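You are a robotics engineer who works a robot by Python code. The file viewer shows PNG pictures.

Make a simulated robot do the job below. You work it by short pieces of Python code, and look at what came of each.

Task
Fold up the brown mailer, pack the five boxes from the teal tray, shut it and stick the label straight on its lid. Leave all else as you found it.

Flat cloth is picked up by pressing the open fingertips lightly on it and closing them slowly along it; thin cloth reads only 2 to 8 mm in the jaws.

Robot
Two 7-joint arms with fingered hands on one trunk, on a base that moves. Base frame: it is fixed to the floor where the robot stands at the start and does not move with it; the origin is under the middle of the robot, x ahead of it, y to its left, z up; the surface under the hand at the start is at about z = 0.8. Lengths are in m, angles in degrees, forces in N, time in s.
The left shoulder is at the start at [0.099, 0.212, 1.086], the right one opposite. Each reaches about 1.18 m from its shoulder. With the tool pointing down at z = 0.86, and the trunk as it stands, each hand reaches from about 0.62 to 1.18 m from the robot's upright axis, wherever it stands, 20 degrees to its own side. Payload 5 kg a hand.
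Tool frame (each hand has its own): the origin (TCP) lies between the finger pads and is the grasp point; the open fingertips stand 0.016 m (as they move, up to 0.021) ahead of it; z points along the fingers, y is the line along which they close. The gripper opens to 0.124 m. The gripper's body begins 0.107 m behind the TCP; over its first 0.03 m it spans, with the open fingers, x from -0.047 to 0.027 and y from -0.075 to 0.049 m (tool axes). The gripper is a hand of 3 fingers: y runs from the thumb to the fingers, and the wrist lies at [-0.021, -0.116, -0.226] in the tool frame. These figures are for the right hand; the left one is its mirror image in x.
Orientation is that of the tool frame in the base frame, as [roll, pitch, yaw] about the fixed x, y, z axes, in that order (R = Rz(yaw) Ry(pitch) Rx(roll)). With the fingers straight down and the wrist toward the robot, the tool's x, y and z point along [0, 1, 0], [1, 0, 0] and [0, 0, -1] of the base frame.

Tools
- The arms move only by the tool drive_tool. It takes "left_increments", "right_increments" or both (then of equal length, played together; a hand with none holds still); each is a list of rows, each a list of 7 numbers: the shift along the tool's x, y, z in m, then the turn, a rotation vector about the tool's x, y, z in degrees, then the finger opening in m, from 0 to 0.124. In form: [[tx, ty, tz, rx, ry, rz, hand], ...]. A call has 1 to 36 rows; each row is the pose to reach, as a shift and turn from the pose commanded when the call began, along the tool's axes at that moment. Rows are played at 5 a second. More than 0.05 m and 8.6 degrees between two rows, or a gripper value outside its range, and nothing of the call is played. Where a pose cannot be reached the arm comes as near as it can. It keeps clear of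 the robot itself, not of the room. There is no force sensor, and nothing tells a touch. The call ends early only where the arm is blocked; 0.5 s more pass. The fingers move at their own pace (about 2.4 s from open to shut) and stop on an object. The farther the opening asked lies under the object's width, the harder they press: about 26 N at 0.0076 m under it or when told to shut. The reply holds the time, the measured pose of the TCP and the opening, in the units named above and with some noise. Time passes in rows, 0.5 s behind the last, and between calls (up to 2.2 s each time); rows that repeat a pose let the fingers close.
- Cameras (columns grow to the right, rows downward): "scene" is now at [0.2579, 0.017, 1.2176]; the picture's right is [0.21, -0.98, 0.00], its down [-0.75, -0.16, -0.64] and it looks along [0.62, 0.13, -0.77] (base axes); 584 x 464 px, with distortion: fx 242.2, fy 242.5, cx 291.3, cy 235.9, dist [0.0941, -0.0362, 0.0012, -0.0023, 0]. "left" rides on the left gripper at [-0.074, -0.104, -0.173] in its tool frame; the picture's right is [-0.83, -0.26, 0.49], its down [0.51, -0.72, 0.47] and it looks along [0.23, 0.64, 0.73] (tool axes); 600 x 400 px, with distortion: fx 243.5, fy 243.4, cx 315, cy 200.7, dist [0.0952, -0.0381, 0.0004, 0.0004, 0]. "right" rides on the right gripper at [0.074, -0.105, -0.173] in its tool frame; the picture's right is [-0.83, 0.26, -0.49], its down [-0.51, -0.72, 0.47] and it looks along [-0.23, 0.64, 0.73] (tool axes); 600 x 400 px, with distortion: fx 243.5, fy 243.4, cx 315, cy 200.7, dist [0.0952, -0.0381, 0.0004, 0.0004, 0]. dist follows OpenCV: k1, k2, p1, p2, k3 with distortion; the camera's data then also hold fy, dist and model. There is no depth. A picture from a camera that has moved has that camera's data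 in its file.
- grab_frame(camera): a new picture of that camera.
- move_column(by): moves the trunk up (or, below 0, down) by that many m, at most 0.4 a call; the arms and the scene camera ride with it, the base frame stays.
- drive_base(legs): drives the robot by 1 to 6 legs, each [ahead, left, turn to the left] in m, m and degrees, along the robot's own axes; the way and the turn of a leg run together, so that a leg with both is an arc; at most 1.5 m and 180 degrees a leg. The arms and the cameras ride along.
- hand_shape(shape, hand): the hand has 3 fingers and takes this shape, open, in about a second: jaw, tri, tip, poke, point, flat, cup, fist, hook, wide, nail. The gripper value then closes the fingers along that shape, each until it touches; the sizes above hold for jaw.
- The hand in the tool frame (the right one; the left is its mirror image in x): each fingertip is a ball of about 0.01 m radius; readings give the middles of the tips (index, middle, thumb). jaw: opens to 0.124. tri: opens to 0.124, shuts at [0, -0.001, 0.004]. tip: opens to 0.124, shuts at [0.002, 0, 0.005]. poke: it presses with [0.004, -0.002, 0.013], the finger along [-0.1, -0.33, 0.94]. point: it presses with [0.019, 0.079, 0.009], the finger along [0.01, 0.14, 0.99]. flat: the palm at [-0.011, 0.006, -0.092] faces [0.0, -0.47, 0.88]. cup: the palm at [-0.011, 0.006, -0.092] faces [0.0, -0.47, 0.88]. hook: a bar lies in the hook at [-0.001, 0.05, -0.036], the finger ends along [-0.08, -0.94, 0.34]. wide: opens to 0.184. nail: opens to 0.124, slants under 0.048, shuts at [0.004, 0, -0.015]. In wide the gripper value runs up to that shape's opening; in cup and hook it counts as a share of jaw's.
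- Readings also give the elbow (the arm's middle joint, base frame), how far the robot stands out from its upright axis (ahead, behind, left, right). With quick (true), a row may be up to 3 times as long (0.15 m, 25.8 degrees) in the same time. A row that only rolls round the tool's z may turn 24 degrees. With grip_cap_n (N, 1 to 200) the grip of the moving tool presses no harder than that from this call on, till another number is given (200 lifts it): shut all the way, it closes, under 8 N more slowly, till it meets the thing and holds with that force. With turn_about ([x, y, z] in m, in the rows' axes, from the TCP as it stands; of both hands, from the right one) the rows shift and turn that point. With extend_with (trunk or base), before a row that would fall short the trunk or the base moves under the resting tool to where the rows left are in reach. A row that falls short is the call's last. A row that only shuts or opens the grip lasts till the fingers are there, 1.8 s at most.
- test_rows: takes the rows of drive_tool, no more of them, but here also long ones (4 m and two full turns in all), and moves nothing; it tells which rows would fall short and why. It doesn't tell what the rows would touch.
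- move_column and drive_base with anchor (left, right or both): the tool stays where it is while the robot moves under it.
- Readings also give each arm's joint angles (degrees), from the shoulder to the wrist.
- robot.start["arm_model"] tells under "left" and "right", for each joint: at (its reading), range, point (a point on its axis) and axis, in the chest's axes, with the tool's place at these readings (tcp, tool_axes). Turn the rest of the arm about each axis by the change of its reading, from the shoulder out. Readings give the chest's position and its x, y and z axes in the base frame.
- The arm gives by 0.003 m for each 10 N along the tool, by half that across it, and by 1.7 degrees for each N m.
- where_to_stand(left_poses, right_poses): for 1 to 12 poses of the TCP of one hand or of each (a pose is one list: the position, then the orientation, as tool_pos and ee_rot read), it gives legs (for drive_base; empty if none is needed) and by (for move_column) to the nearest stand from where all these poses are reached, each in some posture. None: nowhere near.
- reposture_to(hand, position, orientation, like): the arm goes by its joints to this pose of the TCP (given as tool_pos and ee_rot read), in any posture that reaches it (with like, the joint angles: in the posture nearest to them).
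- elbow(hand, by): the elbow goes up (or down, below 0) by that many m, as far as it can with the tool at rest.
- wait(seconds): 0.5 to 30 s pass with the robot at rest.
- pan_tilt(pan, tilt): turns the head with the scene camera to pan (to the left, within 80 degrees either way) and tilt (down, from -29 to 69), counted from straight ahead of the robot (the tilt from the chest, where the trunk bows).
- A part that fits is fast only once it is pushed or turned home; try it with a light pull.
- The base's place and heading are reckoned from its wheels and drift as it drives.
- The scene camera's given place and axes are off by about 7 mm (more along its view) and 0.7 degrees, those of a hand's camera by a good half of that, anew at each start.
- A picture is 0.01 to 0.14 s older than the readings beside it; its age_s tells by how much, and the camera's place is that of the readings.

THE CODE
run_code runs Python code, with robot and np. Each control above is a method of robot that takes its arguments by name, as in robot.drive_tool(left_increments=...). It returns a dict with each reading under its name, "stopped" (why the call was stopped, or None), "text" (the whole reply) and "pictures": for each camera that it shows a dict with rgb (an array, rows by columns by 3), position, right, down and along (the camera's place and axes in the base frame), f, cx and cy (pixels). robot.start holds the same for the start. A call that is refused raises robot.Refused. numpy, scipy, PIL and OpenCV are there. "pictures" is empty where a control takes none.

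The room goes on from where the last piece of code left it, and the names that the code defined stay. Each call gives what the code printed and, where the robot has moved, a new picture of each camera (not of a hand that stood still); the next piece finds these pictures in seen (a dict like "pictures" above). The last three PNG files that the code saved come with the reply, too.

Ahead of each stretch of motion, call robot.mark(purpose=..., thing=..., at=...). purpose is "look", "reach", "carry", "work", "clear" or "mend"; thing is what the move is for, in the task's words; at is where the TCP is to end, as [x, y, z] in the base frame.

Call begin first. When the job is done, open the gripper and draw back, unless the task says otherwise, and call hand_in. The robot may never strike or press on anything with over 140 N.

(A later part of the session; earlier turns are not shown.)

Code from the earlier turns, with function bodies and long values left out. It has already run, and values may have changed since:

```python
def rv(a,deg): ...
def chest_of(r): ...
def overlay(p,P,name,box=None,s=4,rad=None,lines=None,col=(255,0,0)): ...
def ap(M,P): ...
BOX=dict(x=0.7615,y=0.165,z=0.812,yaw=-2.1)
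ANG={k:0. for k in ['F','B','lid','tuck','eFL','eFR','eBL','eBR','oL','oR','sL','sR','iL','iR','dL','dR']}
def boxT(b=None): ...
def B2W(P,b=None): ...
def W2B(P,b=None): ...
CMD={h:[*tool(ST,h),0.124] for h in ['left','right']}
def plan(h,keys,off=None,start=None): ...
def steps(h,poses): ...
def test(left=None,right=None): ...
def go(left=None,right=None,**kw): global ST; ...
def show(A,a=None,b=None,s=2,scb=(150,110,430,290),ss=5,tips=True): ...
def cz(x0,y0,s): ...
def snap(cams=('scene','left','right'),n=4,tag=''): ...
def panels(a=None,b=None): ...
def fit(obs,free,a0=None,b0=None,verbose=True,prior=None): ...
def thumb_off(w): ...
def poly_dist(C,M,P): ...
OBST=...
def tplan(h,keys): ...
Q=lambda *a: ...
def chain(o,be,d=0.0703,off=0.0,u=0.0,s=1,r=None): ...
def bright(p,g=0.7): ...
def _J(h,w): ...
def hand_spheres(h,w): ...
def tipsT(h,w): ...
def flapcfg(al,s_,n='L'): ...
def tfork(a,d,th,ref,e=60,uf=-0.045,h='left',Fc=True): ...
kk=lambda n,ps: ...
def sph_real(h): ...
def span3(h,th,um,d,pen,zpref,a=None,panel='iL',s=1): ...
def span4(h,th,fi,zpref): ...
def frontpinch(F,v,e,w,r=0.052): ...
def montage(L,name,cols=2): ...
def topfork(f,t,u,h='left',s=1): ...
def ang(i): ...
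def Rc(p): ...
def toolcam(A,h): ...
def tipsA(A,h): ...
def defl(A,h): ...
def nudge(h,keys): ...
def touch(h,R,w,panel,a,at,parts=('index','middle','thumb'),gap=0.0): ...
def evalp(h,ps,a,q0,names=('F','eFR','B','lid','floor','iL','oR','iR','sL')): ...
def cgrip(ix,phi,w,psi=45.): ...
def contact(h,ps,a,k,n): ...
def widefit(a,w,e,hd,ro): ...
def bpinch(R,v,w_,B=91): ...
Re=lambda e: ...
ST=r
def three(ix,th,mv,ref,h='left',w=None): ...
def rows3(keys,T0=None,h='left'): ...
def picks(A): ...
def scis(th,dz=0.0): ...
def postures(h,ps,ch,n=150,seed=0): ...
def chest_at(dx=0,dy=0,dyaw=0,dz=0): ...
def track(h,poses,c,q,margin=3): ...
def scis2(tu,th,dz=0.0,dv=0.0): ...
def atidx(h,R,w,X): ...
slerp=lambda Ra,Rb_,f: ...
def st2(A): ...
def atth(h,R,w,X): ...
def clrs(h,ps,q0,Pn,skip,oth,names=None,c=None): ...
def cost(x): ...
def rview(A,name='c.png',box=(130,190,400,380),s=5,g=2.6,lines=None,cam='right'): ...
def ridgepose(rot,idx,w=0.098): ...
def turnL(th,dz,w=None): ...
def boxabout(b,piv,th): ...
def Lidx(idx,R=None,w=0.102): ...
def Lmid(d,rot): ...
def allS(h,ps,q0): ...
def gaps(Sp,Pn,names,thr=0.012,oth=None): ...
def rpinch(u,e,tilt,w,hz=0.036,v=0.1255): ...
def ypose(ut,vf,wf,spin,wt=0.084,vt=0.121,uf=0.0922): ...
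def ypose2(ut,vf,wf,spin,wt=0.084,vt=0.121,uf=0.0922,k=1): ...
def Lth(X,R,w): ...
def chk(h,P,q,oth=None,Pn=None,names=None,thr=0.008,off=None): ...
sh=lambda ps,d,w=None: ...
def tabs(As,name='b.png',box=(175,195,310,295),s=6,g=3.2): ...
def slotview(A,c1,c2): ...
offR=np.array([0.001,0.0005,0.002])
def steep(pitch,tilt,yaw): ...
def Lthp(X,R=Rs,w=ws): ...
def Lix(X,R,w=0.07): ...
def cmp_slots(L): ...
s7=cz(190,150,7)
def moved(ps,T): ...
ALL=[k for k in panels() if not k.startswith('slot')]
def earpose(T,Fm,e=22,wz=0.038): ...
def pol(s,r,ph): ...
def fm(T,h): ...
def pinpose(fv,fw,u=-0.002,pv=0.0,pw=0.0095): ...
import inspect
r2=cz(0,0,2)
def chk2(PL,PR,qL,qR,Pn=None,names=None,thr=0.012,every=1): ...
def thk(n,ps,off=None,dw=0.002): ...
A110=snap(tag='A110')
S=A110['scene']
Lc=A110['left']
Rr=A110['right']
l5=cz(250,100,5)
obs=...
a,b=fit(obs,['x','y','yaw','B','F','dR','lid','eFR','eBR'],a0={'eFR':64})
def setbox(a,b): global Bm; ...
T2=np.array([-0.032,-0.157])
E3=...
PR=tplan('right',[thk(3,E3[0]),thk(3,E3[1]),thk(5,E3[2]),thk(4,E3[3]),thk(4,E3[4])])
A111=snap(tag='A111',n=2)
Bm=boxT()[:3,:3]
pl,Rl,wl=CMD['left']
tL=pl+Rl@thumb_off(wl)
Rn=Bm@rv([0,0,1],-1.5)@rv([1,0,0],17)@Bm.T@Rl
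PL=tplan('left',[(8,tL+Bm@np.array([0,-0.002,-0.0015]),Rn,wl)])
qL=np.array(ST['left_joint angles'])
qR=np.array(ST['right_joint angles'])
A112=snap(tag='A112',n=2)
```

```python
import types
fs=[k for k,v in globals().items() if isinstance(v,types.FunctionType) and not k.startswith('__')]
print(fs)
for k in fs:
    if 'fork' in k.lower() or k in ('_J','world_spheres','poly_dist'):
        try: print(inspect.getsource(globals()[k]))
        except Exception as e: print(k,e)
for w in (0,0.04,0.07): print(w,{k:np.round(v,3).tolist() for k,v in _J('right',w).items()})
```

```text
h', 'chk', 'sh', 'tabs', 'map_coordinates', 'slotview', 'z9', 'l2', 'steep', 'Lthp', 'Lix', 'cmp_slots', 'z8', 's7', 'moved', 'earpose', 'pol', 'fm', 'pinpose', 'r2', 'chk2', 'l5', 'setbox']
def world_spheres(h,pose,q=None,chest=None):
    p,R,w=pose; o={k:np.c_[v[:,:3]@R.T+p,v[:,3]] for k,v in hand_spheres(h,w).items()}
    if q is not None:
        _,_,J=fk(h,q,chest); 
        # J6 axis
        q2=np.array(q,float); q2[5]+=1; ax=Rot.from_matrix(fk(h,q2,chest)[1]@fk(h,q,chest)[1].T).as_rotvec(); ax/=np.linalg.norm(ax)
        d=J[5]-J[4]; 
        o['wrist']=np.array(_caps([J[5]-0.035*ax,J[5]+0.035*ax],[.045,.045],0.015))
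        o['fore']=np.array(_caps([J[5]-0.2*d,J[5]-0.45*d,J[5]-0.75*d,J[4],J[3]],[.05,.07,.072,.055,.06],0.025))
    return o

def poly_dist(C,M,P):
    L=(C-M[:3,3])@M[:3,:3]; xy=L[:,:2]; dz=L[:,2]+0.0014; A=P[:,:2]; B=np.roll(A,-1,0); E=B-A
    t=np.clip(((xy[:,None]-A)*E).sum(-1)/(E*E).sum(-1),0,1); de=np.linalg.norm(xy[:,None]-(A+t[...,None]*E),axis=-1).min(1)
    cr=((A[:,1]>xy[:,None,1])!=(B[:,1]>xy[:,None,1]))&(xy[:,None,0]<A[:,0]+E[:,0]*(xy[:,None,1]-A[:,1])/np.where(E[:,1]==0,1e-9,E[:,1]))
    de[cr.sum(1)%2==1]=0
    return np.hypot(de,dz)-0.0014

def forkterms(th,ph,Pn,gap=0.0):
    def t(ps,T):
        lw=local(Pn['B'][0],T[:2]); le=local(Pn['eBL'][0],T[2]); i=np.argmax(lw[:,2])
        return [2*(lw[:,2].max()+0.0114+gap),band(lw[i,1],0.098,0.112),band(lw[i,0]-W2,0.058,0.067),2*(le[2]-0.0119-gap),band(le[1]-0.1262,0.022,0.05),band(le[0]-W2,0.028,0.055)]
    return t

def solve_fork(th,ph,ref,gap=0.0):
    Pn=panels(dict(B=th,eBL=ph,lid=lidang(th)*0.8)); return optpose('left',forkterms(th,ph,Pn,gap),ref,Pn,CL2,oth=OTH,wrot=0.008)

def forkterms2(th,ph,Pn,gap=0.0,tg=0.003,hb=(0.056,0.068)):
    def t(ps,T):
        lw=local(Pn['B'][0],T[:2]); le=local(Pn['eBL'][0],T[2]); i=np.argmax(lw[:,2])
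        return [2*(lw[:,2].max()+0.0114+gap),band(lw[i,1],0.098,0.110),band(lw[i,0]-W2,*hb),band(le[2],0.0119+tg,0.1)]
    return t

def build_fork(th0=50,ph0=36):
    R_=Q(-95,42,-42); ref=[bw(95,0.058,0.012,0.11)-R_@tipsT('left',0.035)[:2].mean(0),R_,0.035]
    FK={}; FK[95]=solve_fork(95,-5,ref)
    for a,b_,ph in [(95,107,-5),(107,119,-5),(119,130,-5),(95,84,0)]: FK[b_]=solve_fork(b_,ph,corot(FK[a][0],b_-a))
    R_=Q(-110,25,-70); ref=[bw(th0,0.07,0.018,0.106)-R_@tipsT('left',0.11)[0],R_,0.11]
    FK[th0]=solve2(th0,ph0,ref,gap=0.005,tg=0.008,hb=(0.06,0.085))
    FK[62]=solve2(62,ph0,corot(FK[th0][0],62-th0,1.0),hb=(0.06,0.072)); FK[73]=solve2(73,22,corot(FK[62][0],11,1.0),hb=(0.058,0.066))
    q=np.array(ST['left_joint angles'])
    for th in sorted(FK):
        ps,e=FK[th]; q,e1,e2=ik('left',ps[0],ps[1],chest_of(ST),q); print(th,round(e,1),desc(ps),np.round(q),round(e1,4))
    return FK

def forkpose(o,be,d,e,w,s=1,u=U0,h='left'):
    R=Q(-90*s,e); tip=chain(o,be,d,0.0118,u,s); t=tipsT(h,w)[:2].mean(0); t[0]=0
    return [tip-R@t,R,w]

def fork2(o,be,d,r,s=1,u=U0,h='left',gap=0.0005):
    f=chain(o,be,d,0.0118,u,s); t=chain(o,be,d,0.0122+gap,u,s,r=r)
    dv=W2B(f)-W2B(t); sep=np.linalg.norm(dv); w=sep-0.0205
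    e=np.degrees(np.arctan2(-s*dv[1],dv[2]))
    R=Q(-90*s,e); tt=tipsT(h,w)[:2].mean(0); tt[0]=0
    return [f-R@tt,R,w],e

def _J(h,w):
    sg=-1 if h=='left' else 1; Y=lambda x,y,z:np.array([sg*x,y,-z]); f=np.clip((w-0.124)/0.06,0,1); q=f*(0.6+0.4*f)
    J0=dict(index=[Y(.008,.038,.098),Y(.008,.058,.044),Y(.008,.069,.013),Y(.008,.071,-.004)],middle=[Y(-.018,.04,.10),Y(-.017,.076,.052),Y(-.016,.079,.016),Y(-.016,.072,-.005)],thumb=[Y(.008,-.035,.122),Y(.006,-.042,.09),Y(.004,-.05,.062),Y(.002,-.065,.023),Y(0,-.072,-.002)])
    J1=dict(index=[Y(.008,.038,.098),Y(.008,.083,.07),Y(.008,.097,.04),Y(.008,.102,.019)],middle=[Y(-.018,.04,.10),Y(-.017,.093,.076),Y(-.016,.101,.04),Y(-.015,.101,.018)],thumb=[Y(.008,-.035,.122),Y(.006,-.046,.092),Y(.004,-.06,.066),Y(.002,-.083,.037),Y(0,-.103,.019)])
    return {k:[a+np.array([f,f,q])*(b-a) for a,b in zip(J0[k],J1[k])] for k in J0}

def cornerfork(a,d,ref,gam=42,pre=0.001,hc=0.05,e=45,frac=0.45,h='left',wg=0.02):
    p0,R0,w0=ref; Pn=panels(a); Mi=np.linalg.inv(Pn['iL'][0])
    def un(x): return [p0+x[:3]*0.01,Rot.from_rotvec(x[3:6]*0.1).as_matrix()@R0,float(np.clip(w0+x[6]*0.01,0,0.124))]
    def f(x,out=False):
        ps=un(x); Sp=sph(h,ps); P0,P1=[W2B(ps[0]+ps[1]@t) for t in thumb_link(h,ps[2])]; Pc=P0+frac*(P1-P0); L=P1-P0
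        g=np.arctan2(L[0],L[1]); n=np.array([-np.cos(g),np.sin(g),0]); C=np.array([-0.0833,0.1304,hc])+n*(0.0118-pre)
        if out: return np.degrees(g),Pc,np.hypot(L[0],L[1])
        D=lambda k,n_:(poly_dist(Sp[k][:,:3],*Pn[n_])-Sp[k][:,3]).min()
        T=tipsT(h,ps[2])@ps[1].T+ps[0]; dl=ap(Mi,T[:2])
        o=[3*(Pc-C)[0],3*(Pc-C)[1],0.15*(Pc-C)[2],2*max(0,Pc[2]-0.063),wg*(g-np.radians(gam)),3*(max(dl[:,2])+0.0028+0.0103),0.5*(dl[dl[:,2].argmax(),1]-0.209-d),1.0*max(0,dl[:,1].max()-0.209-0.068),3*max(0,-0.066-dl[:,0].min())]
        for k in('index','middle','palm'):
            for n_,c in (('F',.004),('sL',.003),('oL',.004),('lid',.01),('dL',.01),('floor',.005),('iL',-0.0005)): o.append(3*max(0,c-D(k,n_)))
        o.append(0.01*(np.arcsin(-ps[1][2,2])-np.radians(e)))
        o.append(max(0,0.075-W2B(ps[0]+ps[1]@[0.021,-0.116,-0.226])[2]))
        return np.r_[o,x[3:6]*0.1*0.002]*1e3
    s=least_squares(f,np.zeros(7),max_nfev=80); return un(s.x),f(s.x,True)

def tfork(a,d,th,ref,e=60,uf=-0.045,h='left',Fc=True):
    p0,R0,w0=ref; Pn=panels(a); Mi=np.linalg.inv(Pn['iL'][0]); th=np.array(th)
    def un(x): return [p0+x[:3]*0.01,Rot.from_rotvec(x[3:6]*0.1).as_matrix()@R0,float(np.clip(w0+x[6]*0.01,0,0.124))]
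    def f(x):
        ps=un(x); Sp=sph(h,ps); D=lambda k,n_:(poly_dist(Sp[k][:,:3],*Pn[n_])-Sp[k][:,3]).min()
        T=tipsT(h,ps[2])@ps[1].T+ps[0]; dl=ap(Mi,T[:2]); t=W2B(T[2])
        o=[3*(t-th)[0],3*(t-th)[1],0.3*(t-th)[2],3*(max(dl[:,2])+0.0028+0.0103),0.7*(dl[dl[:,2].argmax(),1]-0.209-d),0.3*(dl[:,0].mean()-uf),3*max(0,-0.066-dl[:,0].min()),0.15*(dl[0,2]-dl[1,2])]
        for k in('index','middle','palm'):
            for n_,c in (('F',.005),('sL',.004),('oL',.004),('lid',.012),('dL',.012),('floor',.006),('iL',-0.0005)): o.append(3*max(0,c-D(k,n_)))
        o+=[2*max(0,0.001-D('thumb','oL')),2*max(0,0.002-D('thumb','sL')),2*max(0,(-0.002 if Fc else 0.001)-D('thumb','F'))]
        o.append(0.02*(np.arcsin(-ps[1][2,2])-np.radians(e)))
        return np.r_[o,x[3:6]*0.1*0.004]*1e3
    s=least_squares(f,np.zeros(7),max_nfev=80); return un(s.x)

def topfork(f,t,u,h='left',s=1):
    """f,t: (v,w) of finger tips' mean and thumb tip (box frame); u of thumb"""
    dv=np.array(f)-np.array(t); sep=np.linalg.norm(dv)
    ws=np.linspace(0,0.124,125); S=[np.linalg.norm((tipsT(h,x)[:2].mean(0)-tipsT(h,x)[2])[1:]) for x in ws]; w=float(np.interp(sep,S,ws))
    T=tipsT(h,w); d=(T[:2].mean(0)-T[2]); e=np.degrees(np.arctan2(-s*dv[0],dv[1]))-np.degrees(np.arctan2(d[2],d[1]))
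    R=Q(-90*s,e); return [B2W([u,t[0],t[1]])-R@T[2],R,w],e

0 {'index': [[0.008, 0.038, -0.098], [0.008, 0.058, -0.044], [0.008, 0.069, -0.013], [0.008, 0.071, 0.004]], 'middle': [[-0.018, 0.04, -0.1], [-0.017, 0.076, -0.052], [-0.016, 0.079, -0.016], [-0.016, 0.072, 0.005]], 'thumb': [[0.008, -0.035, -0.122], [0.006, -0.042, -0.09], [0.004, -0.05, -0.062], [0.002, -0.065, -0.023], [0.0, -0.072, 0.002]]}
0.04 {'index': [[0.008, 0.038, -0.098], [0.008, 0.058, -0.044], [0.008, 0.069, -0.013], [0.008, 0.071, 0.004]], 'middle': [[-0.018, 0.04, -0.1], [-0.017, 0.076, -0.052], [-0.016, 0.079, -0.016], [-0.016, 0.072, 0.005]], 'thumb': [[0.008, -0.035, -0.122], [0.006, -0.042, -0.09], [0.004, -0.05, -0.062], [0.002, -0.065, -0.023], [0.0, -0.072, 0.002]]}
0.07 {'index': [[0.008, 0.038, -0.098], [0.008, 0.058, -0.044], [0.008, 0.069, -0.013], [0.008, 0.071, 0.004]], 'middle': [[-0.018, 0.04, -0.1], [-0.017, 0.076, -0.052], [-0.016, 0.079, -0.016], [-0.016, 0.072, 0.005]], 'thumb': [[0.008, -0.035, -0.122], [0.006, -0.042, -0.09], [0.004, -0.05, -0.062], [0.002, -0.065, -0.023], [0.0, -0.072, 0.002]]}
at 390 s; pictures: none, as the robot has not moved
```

```python
print(fs)
for w in (0,0.04):
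    Sp=hand_spheres('right',w)
    for k,v in Sp.items(): print(w,k,np.round(v[::2],3).tolist() if k!='palm' else len(v))
print(OBST.keys())
```

```text
['save', 'Kd', 'Rc', 'ray', 'onz', 'proj', 'tri', 'sc', 'h3', 'rect', 'grab', 'least_squares', 'rv', 'eul', 'Re', '_rod', 'fk', 'chest_of', 'ik', 'onplane', 'b5', 'a5', 'tool', 'to_tool', 'tips_world', 'overlay', 'Rzy', 'Rhe', 'snap', 'T_', 'hinge', 'ap', 'boxT', 'B2W', 'W2B', 'panels', 'wire', 'plan', 'rows_of', 'steps', 'pad', 'test', 'report', 'go', 'Rb', 'show', 'cz', 'fromrect', 'f', 'corr', 'res', 'rectb', 'fw', 'fit', 's5', 'h2', 'profile', '_caps', 'thumb_off', 'hand_spheres', 'world_spheres', 'poly_dist', 'box_dist', 'clear', 'c10', 'onp', 'Fphi', 'earF', 'f7', 'nailarc', 'f6', '_hs', 'bw', 'quick', 'tplan', 'Q', 's4', 'earB', 'earM', 'swing', 'sph', 'tipsT', 'local', 'band', 'optpose', 'forkterms', 'lidang', 'solve_fork', 'corot', 'forkterms2', 'solve2', 'rot_about', 'build_fork', 'desc', 'ang', 'sl', 'solve3', 'shift', 'iplan', 'Rzy_b', 'itip', 'thk', 'Rx_', 'Ry_', 'rowcheck', 'solve_ear', 'earpt', 'drawsph', 'descR', 'dists', 'Rskew', 'brentq', 'gapB', 'corner', 'chain', 'polar', 'scoop_keys', 'c_', 'yawp', '_hs_w', 'onflap', 'fl', '_tipsT', 'qpath', 'zl', 'zr', 'zs', 'AB', 'forkpose', 'fkey', 'angs', 'bright', 'actual', 'fork2', 'zc', '_hand_spheres0', '_tipsT0', '_J', 'span', 'desc2', 'closest', 'optspan', 'span2', 'thumb_link', 'cornerfork', 'flapcfg', 'tfork', 'kk', 'sph_real', 'span3', 'span4', 'frontpinch', 'montage', 'topfork', 'l4', 'r5', 'toolcam', 'tipsA', 'defl', 'nudge', 'touch', 'evalp', 'r4', 'cgrip', 'contact', 'widefit', 'bpinch', 'three', 's6', 'l4b', 'rows3', 'picks', 'scis', 'postures', 'chest_at', 'track', 'scis2', 'atidx', 'slerp', 'c4', 'st2', 'atth', 'minimize', 'clrs', 'cost', 'rview',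 'z5', 'ridgepose', 'sS', 'sL_', 'sR', 'turnL', 'boxabout', 'Lidx', 'Lmid', 'z7', 'allS', 'gaps', 'rpinch', 'ypose', 'ypose2', 'Lth', 'chk', 'sh', 'tabs', 'map_coordinates', 'slotview', 'z9', 'l2', 'steep', 'Lthp', 'Lix', 'cmp_slots', 'z8', 's7', 'moved', 'earpose', 'pol', 'fm', 'pinpose', 'r2', 'chk2', 'l5', 'setbox']
0 index [[0.008, 0.038, -0.098, 0.012], [0.008, 0.039, -0.08, 0.012], [0.008, 0.041, -0.062, 0.012], [0.008, 0.042, -0.044, 0.012], [0.008, 0.037, -0.036, 0.012], [0.008, 0.028, -0.02, 0.011], [0.008, 0.023, -0.012, 0.01], [0.008, 0.01, 0.005, 0.01]]
0 middle [[-0.018, 0.04, -0.1, 0.012], [-0.018, 0.044, -0.082, 0.012], [-0.017, 0.048, -0.064, 0.012], [-0.017, 0.052, -0.046, 0.012], [-0.017, 0.047, -0.039, 0.012], [-0.016, 0.037, -0.026, 0.011], [-0.016, 0.027, -0.012, 0.01], [-0.016, 0.021, -0.006, 0.01], [-0.016, 0.01, 0.005, 0.01]]
0 thumb [[0.008, -0.035, -0.122, 0.018], [0.007, -0.038, -0.106, 0.02], [0.006, -0.04, -0.09, 0.021], [0.005, -0.04, -0.08, 0.019], [0.004, -0.04, -0.06, 0.016], [0.004, -0.037, -0.052, 0.016], [0.003, -0.031, -0.036, 0.014], [0.002, -0.025, -0.02, 0.014], [0.001, -0.02, -0.012, 0.012], [0.0, -0.01, 0.004, 0.01]]
0 palm 35
0 cam [[0.0, -0.075, -0.168, 0.01], [0.015, -0.082, -0.171, 0.01], [0.03, -0.088, -0.174, 0.011], [0.044, -0.095, -0.177, 0.011], [0.059, -0.101, -0.18, 0.012], [0.074, -0.108, -0.183, 0.012]]
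0.04 index [[0.008, 0.038, -0.098, 0.012], [0.008, 0.042, -0.08, 0.012], [0.008, 0.045, -0.063, 0.012], [0.008, 0.049, -0.045, 0.012], [0.008, 0.046, -0.037, 0.012], [0.008, 0.042, -0.021, 0.011], [0.008, 0.039, -0.012, 0.01], [0.008, 0.03, 0.005, 0.01]]
0.04 middle [[-0.018, 0.04, -0.1, 0.012], [-0.018, 0.046, -0.085, 0.012], [-0.017, 0.053, -0.069, 0.012], [-0.017, 0.059, -0.054, 0.012], [-0.017, 0.062, -0.046, 0.012], [-0.016, 0.054, -0.03, 0.012], [-0.016, 0.045, -0.012, 0.01], [-0.016, 0.038, -0.004, 0.01]]
0.04 thumb [[0.008, -0.035, -0.122, 0.018], [0.007, -0.039, -0.106, 0.02], [0.006, -0.043, -0.09, 0.021], [0.005, -0.044, -0.08, 0.019], [0.004, -0.046, -0.061, 0.016], [0.004, -0.045, -0.053, 0.016], [0.003, -0.043, -0.037, 0.014], [0.002, -0.041, -0.021, 0.014], [0.001, -0.037, -0.013, 0.012], [0.0, -0.03, 0.004, 0.01]]
0.04 palm 35
0.04 cam [[0.0, -0.075, -0.168, 0.01], [0.015, -0.082, -0.171, 0.01], [0.03, -0.088, -0.174, 0.011], [0.044, -0.095, -0.177, 0.011], [0.059, -0.101, -0.18, 0.012], [0.074, -0.108, -0.183, 0.012]]
dict_keys(['table', 'card', 'cardfoot', 'tray', 'wall', 'rack'])
at 390 s; pictures: none, as the robot has not moved
```

```python
ANG.update(eFR=99,eBR=99)
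p0,R0,w0=CMD['right']; offI=tipsT('right',0.04)[0]; i0=W2B(p0+R0@offI); print(i0)
RA=Q(45,12,70)
def fl_(o,r,u,be=0): return W2B(chain(o,be,r-0.080,0.0112,u,-1))
K1=[(3,i0+[-0.002,-0.04,0.003],R0,0.066),(7,(-0.055,-0.265,0.052),slerp(R0,RA,0.6),0.045),(5,(-0.102,-0.290,0.006),slerp(R0,RA,0.97),0.04),(3,(-0.093,-0.280,-0.021),RA,0.04),(3,(-0.070,-0.260,-0.020),RA,0.04)]
K2=[(3,fl_(8,0.131,-0.070),RA,0.04),(3,fl_(22,0.127,-0.065),Q(54,13,60),0.04),(4,fl_(38,0.120,-0.058),Q(68,16,40),0.04),(4,fl_(54,0.112,-0.055),Q(81,21,20),0.04),(4,fl_(70,0.105,-0.054),Q(89,27,4),0.04)]
mk=lambda K:[(n,B2W(X)-offR,R,w) for n,X,R,w in K]
PR=plan('right',mk(K1+K2),off=offI); print(len(PR),steps('right',PR))
qL=np.array(ST['left_joint angles']); qR=np.array(ST['right_joint angles']); ch=chest_of(ST)
pL,RL_=toolcam(A112,'left'); SpL,_,_=allS('left',[pL,RL_,0.115],qL)
def flapang(Sp,o0=0):
    for o in np.arange(100,-1,-1.0):
        Pn=panels({'oR':o}); d=min((poly_dist(v[:,:3],*Pn[n])-v[:,3]).min() for k,v in Sp.items() if k in('index','middle','thumb','palm') for n in('oR','iR'))
        if d<0: return o
    return -1
q=qR
for i,ps in enumerate(PR):
    Sp,q,err=allS('right',[ps[0]+offR,ps[1],ps[2]],q)
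    g=gaps(Sp,panels(),ALL if i<21 else [n for n in ALL if n not in('oR','sR','iR')],0.012,SpL)
    print(i,q.round().astype(int),round(err,3),W2B(tipsT('right',ps[2])@ps[1].T+ps[0]+offR).round(3).tolist()[:2],g,flapang(Sp) if i>=20 else '')
```

```text
[ 0.0319 -0.1261  0.0456]
39 (np.float64(0.020305056461124935), np.float64(7.2185469246897656))
0 [ 64  64 -87 108  70  11  64] 0.0 [[0.046, -0.139, 0.048], [0.046, -0.148, 0.025]] {'in-eBR': 8, 'th-eFR': 8} 
1 [ 67  65 -90 108  66  13  68] 0.0 [[0.045, -0.153, 0.048], [0.044, -0.162, 0.025]] {} 
2 [ 69  66 -93 107  63  15  72] 0.0 [[0.043, -0.167, 0.049], [0.042, -0.176, 0.026]] {} 
3 [ 68  68 -93 107  63  16  72] 0.0 [[0.037, -0.181, 0.049], [0.037, -0.19, 0.026]] {} 
4 [ 64  70 -90 109  69  18  65] 0.0 [[0.026, -0.198, 0.05], [0.026, -0.207, 0.027]] {} 
5 [ 60  71 -88 111  77  21  55] 0.0 [[0.011, -0.215, 0.051], [0.012, -0.223, 0.028]] {} 
6 [ 57  73 -87 112  84  27  46] 0.0 [[-0.006, -0.231, 0.052], [-0.005, -0.24, 0.029]] {} 
7 [ 54  74 -87 114  89  33  40] 0.0 [[-0.023, -0.245, 0.052], [-0.022, -0.254, 0.029]] {} 
8 [ 51  75 -88 115  91  40  35] 0.0 [[-0.04, -0.257, 0.053], [-0.038, -0.266, 0.03]] {} 
9 [ 49  75 -88 116  93  45  32] 0.0 [[-0.053, -0.266, 0.053], [-0.051, -0.275, 0.03]] {} 
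10 [ 47  74 -88 116  93  50  30] 0.0 [[-0.065, -0.273, 0.049], [-0.063, -0.282, 0.026]] {} 
11 [ 44  73 -89 116  94  56  28] 0.0 [[-0.078, -0.28, 0.04], [-0.076, -0.289, 0.018]] {'mi-iR': 10} 
12 [ 42  72 -89 114  94  62  27] 0.0 [[-0.09, -0.285, 0.029], [-0.088, -0.294, 0.006]] {'mi-iR': 9} 
13 [ 40  70 -90 113  93  66  26] 0.0 [[-0.099, -0.289, 0.017], [-0.096, -0.298, -0.006]] {} 
14 [ 39  68 -90 111  93  68  26] 0.0 [[-0.102, -0.29, 0.006], [-0.099, -0.299, -0.017]] {} 
15 [ 39  67 -90 110  93  69  26] 0.0 [[-0.101, -0.288, -0.005], [-0.098, -0.298, -0.028]] {} 
16 [ 39  65 -90 108  93  70  26] 0.0 [[-0.097, -0.285, -0.016], [-0.095, -0.294, -0.039]] {} 
17 [ 39  64 -89 107  93  69  26] 0.0 [[-0.093, -0.28, -0.021], [-0.09, -0.289, -0.044]] {} 
18 [ 39  63 -89 107  94  69  25] 0.0 [[-0.085, -0.273, -0.021], [-0.082, -0.282, -0.043]] {'in-iR': 9} 
19 [ 40  62 -89 107  95  68  24] 0.0 [[-0.075, -0.264, -0.021], [-0.072, -0.273, -0.043]] {'in-iR': 2, 'in-table': 7, 'mi-table': 5} 
20 [ 40  62 -89 107  95  68  24] 0.0 [[-0.07, -0.26, -0.02], [-0.067, -0.269, -0.043]] {'in-iR': -1, 'in-table': 2, 'mi-table': 0} 0.0
21 [ 41  62 -89 107  95  68  23] 0.0 [[-0.07, -0.26, -0.015], [-0.067, -0.269, -0.038]] {'in-table': 2, 'mi-table': 0} 2.0
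22 [ 41  63 -88 109  96  67  22] 0.0 [[-0.07, -0.26, -0.005], [-0.067, -0.269, -0.027]] {'in-table': 2, 'mi-table': 0} 5.0
23 [ 41  64 -88 110  96  67  22] 0.0 [[-0.07, -0.26, 0.006], [-0.067, -0.269, -0.017]] {'in-table': 5, 'mi-table': 0} 9.0
24 [ 42  65 -88 111  95  66  22] 0.0 [[-0.069, -0.259, 0.016], [-0.066, -0.268, -0.006]] {'in-table': 11, 'mi-table': -2} 13.0
25 [ 44  67 -89 110  89  63  23] 0.0 [[-0.067, -0.255, 0.026], [-0.062, -0.265, 0.005]] {'mi-table': -1} 18.0
26 [ 45  68 -90 109  83  61  25] 0.0 [[-0.065, -0.251, 0.036], [-0.058, -0.262, 0.015]] {'mi-table': 8} 22.0
27 [ 47  68 -90 107  77  60  27] 0.0 [[-0.063, -0.247, 0.044], [-0.054, -0.258, 0.024]] {} 26.0
28 [ 50  68 -91 105  70  59  30] 0.0 [[-0.061, -0.242, 0.051], [-0.05, -0.253, 0.033]] {} 30.0
29 [ 52  68 -92 103  63  58  33] 0.0 [[-0.059, -0.236, 0.058], [-0.046, -0.248, 0.041]] {} 34.0
30 [ 55  68 -92 101  56  58  35] 0.0 [[-0.058, -0.23, 0.064], [-0.042, -0.241, 0.048]] {} 37.0
31 [ 58  67 -93  99  49  59  38] 0.0 [[-0.057, -0.224, 0.069], [-0.039, -0.234, 0.056]] {} 41.0
32 [ 61  67 -94  96  42  60  40] 0.0 [[-0.056, -0.218, 0.074], [-0.037, -0.227, 0.063]] {} 46.0
33 [ 64  66 -95  94  36  62  42] 0.0 [[-0.055, -0.211, 0.079], [-0.034, -0.219, 0.069]] {} 50.0
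34 [ 66  65 -96  93  31  63  43] 0.0 [[-0.055, -0.204, 0.083], [-0.033, -0.21, 0.075]] {'wr-table': 11} 54.0
35 [ 69  64 -96  91  26  64  44] 0.0 [[-0.055, -0.197, 0.086], [-0.032, -0.202, 0.08]] {'pa-table': 11, 'wr-table': 9} 58.0
36 [ 71  62 -97  90  22  66  45] 0.0 [[-0.054, -0.19, 0.089], [-0.031, -0.194, 0.084]] {'pa-table': 8, 'wr-table': 6} 62.0
37 [ 73  61 -97  89  18  67  45] 0.0 [[-0.054, -0.183, 0.091], [-0.03, -0.185, 0.088]] {'wr-table': 2} 66.0
38 [ 75  60 -98  88  14  68  45] 0.0 [[-0.054, -0.175, 0.093], [-0.03, -0.176, 0.092]] {'wr-table': 2} 70.0
at 390 s; pictures: none, as the robot has not moved
```

```python
RA=Q(44,15,85)
K1=[(3,i0+[-0.002,-0.04,0.003],R0,0.066),(6,(-0.055,-0.265,0.052),slerp(R0,RA,0.6),0.045),(5,(-0.102,-0.290,0.006),slerp(R0,RA,0.97),0.04),(3,(-0.093,-0.280,-0.021),RA,0.04),(3,(-0.0695,-0.260,-0.020),RA,0.04)]
K2=[(3,fl_(8,0.131,-0.0695),RA,0.04),(3,fl_(22,0.127,-0.066),Q(50,16,76),0.04),(5,fl_(38,0.120,-0.058),Q(66,21,50),0.04),(5,fl_(54,0.112,-0.055),Q(81,28,23),0.04),(5,fl_(69,0.105,-0.054),Q(89,34,3),0.04)]
PR=plan('right',mk(K1+K2),off=offI); print(len(PR),steps('right',PR))
q=qR
for i,ps in enumerate(PR):
    Sp,q,err=allS('right',[ps[0]+offR,ps[1],ps[2]],q)
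    g=gaps(Sp,panels(),ALL if i<20 else [n for n in ALL if n not in('oR','sR','iR')],0.015,SpL)
    if i>8: print(i,q.round().astype(int),round(err,3),W2B(tipsT('right',ps[2])@ps[1].T+ps[0]+offR).round(3).tolist()[:2],g,flapang(Sp) if i>=19 else '')
test(None,PR[:26])
```

```text
41 (np.float64(0.023768315139001583), np.float64(7.791151469014252))
9 [ 49  76 -90 121 106  47  28] 0.0 [[-0.066, -0.273, 0.049], [-0.068, -0.28, 0.025]] {} 
10 [ 47  75 -90 121 107  53  27] 0.0 [[-0.079, -0.28, 0.04], [-0.081, -0.286, 0.017]] {'mi-iR': 9} 
11 [ 45  74 -91 121 107  58  26] 0.0 [[-0.09, -0.285, 0.029], [-0.093, -0.291, 0.005]] {'mi-iR': 11} 
12 [ 43  72 -91 120 108  62  26] 0.0 [[-0.099, -0.289, 0.017], [-0.102, -0.295, -0.007]] {} 
13 [ 42  71 -92 119 108  64  26] 0.0 [[-0.102, -0.29, 0.006], [-0.105, -0.296, -0.018]] {} 
14 [ 42  69 -92 117 108  65  26] 0.0 [[-0.101, -0.288, -0.005], [-0.104, -0.294, -0.029]] {} 
15 [ 41  68 -91 116 108  66  26] 0.0 [[-0.097, -0.285, -0.016], [-0.1, -0.29, -0.04]] {} 
16 [ 42  67 -91 115 108  66  26] 0.0 [[-0.093, -0.28, -0.021], [-0.096, -0.286, -0.045]] {} 
17 [ 42  66 -91 115 109  65  25] 0.0 [[-0.085, -0.273, -0.021], [-0.088, -0.279, -0.045]] {'in-iR': 10} 
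18 [ 43  65 -91 115 110  65  24] 0.0 [[-0.075, -0.264, -0.021], [-0.078, -0.27, -0.044]] {'in-iR': 3, 'in-table': 7, 'mi-table': 10} 
19 [ 43  64 -90 114 111  65  23] 0.0 [[-0.07, -0.26, -0.02], [-0.072, -0.266, -0.044]] {'in-iR': 1, 'in-table': 2, 'mi-table': 5} -1
20 [ 43  65 -90 115 111  65  23] 0.0 [[-0.069, -0.26, -0.015], [-0.072, -0.266, -0.039]] {'in-table': 2, 'mi-table': 5} 1.0
21 [ 43  66 -90 117 112  64  22] 0.0 [[-0.07, -0.26, -0.005], [-0.072, -0.266, -0.029]] {'in-table': 2, 'mi-table': 5} 5.0
22 [ 44  66 -90 118 112  64  21] 0.0 [[-0.07, -0.26, 0.006], [-0.072, -0.266, -0.018]] {'in-table': 4, 'mi-table': 5} 9.0
23 [ 44  67 -90 119 111  63  20] 0.0 [[-0.069, -0.259, 0.016], [-0.071, -0.265, -0.008]] {'in-table': 11, 'mi-table': 4} 13.0
24 [ 45  68 -90 119 108  61  20] 0.0 [[-0.067, -0.255, 0.027], [-0.069, -0.262, 0.003]] {'mi-table': 3} 17.0
25 [ 46  69 -91 118 104  59  20] 0.0 [[-0.066, -0.251, 0.036], [-0.066, -0.26, 0.013]] {'mi-table': 8} 21.0
26 [ 48  70 -91 117  99  57  21] 0.0 [[-0.064, -0.247, 0.043], [-0.062, -0.257, 0.02]] {'mi-table': 14} 25.0
27 [ 49  71 -91 115  92  54  22] 0.0 [[-0.063, -0.243, 0.049], [-0.058, -0.254, 0.027]] {} 28.0
28 [ 51  72 -92 113  84  52  24] 0.0 [[-0.061, -0.239, 0.054], [-0.054, -0.251, 0.034]] {} 31.0
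29 [ 53  72 -93 111  76  50  27] 0.0 [[-0.059, -0.235, 0.059], [-0.05, -0.247, 0.04]] {} 34.0
30 [ 56  72 -94 109  68  49  30] 0.0 [[-0.058, -0.23, 0.064], [-0.046, -0.243, 0.046]] {} 37.0
31 [ 59  72 -94 107  60  49  34] 0.0 [[-0.057, -0.226, 0.068], [-0.043, -0.238, 0.052]] {} 41.0
32 [ 62  71 -96 104  51  50  38] 0.0 [[-0.056, -0.22, 0.072], [-0.04, -0.232, 0.058]] {} 44.0
33 [ 65  70 -97 102  43  51  41] 0.0 [[-0.056, -0.215, 0.076], [-0.037, -0.225, 0.064]] {} 47.0
34 [ 68  69 -98  99  36  52  44] 0.0 [[-0.055, -0.209, 0.08], [-0.035, -0.218, 0.069]] {} 51.0
35 [ 71  68 -99  98  30  54  45] 0.0 [[-0.055, -0.204, 0.083], [-0.033, -0.212, 0.074]] {} 54.0
36 [  73   67 -100   96   25   56   46] 0.0 [[-0.055, -0.199, 0.085], [-0.032, -0.205, 0.078]] {} 57.0
37 [  75   66 -100   95   21   57   47] 0.0 [[-0.054, -0.193, 0.087], [-0.031, -0.198, 0.082]] {} 60.0
38 [  77   65 -101   94   17   59   47] 0.0 [[-0.054, -0.188, 0.09], [-0.03, -0.192, 0.086]] {} 63.0
39 [  79   64 -101   93   13   60   47] 0.0 [[-0.054, -0.182, 0.091], [-0.03, -0.185, 0.089]] {} 66.0
40 [  80   62 -102   92   10   62   47] 0.0 [[-0.054, -0.177, 0.093], [-0.03, -0.178, 0.091]] {} 69.0
right 26 rows, max step [0.024 5.698]
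every row is in reach
right fingertips at the last pose, as now bent (base frame): [[0.643, -0.086, 0.839], [0.642, -0.095, 0.817], [0.575, -0.043, 0.812]]
at 392 s; pictures: scene
```

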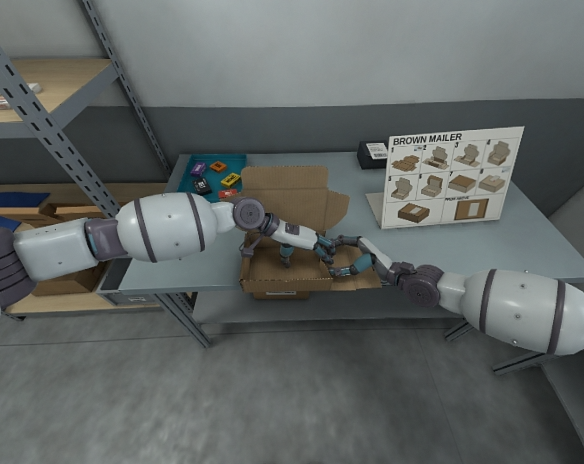

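```python
robot.mark(purpose='reach',thing='right side flap of the brown mailer',at=PR[16][0].tolist())
go(right=PR[:17])
A113=snap(tag='A113',n=2); st2(A113); show(A113,scb=(190,170,440,340))
```

```text
left pos [0.6975 0.1083 0.8337] err mm [ 2.7  1.2 10.1] rot err [ 1.5  0.  -0.1] w 0.1091 jaw q [ 82.  39. -88. 100. 102. -37. -49.] elb [0.5  0.64 1.12]
right pos [ 0.5797 -0.0928  0.7709] err mm [-1.2  2.   0.6] rot err [ 0.3  0.2 -0. ] w 0.0413 jaw q [ 35.  67. -84. 115. 107.  63.  25.] elb [ 0.22 -0.48  1.09]
t 395.7 stopped None
["right joints allow a turn about the tool's z of: [70.0, -230.0]"]
[[-0.0096, -0.1325, 0.0441], [0.0131, -0.1337, 0.0428], [0.0015, -0.0003, 0.0127]] (array([3.6, 0.5, 9.8]), array([ 1.6, -0.1, -0.2])) 
 [[-0.0937, -0.2782, -0.0242], [-0.0966, -0.284, -0.0461], [-0.1393, -0.2394, -0.0355]] (array([ 0.3,  1.5, -0.4]), array([ 0.3,  0.2, -0. ]))
at 396 s; pictures: scene, right, a.png, b.png, c.png
```

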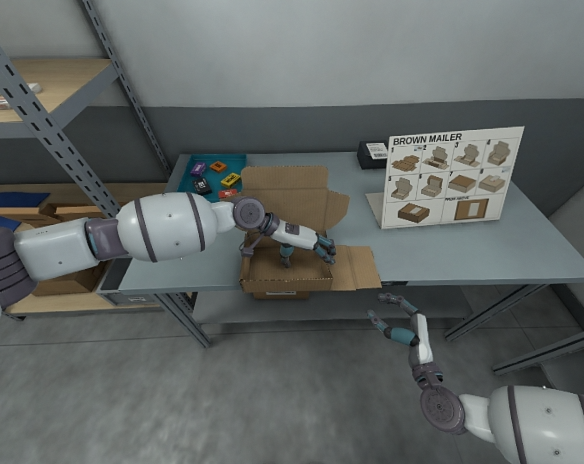

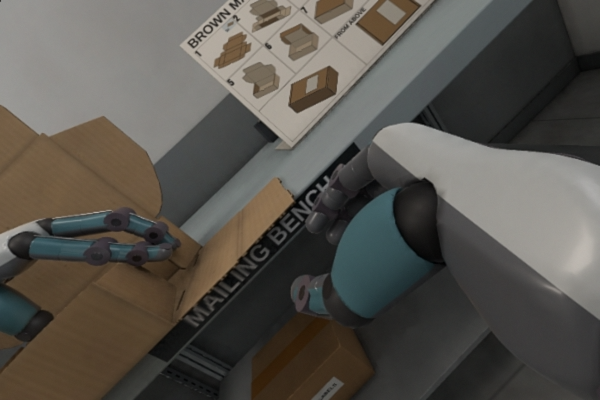

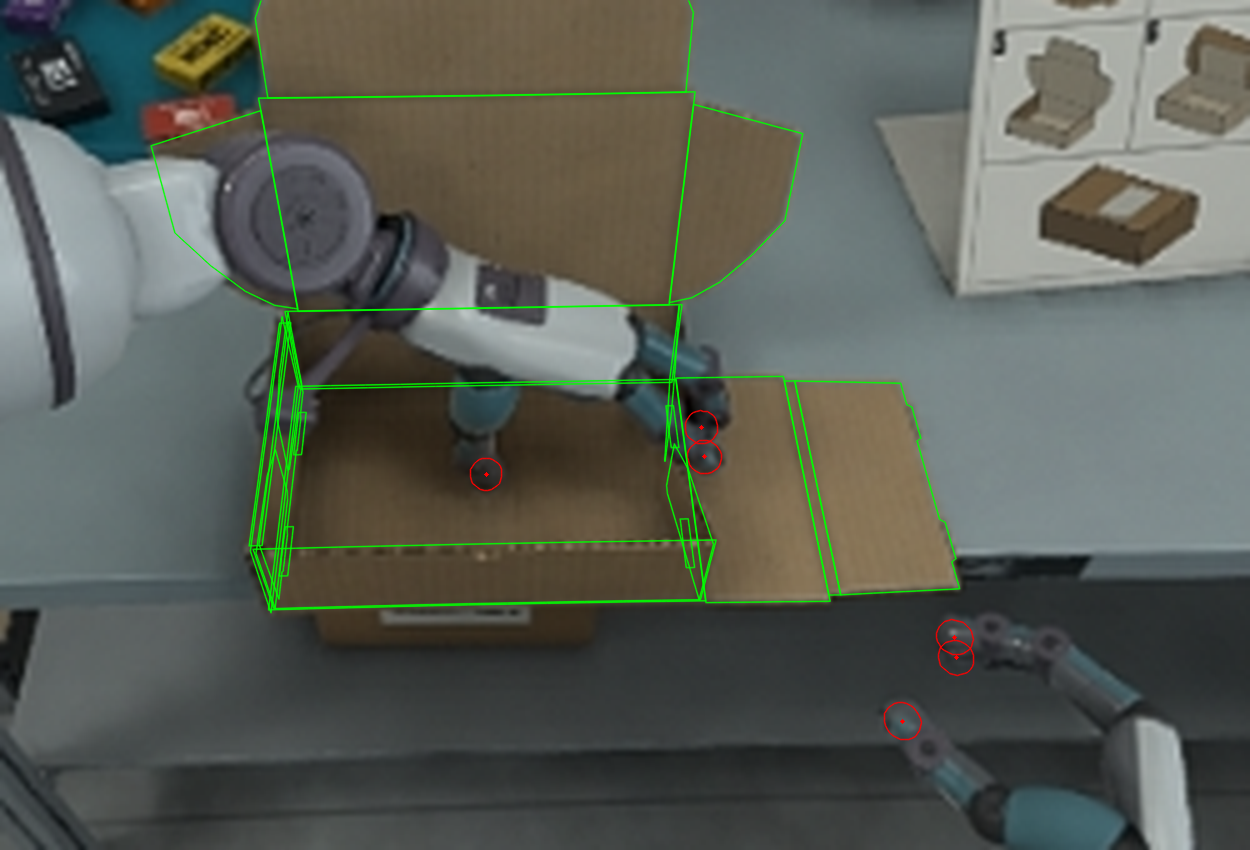

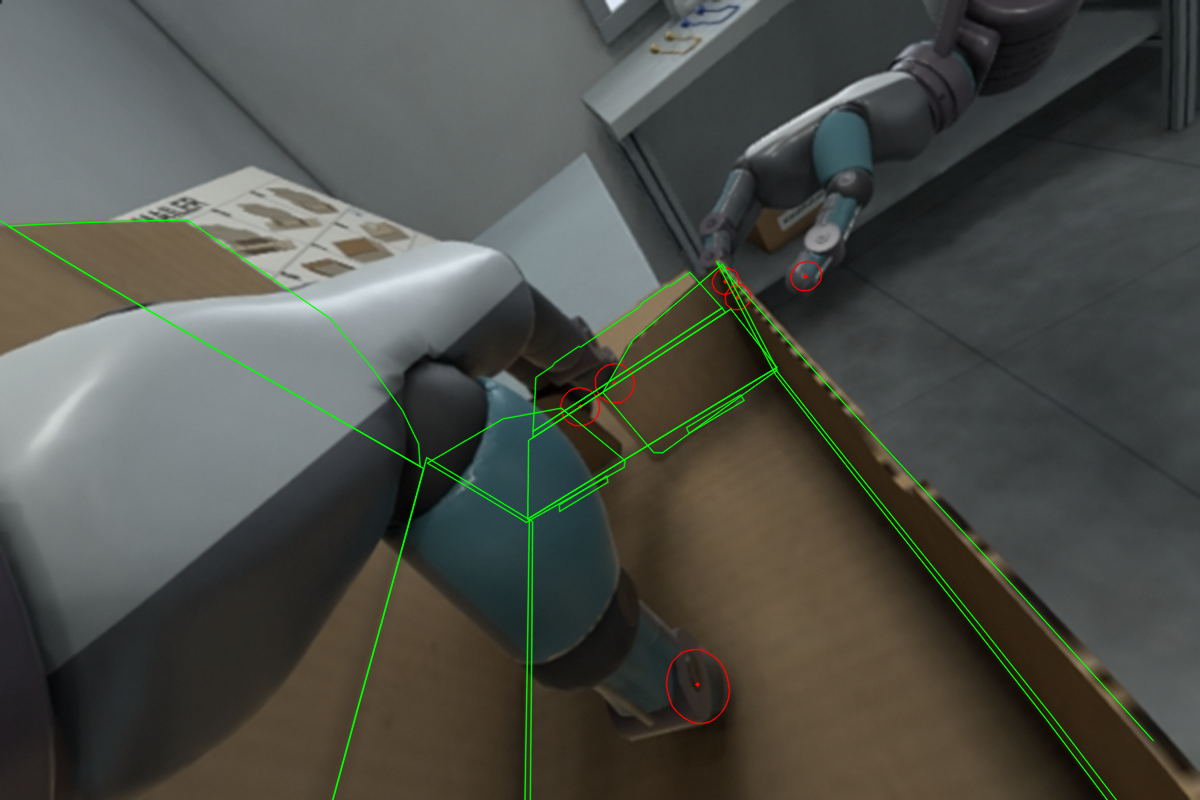

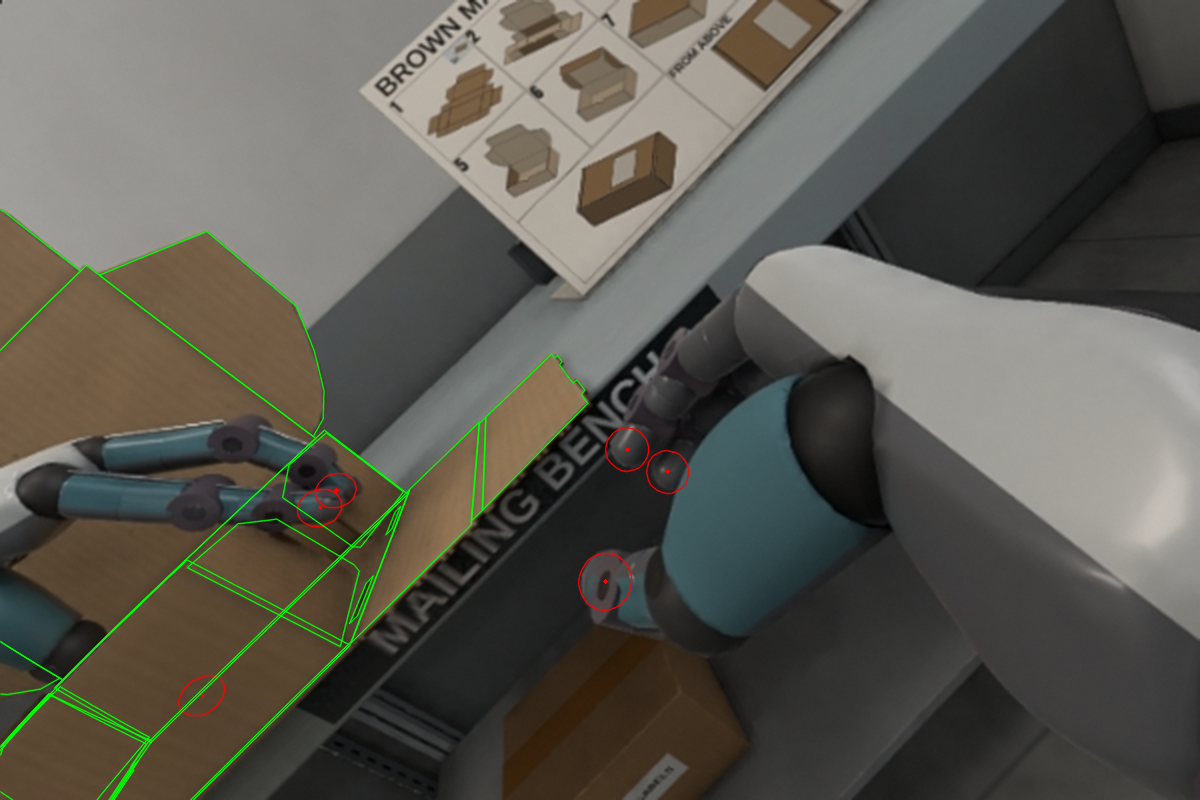

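```python
overlay(bright(A113['left'],0.55),None,'a.png',(250,110,420,280),7)
overlay(bright(A113['right'],0.55),None,'b.png',(80,190,250,360),7)
overlay(bright(A113['scene'],0.6),None,'c.png',(290,210,390,310),10)
```

```text
at 396 s; pictures: a.png, b.png, c.png
```

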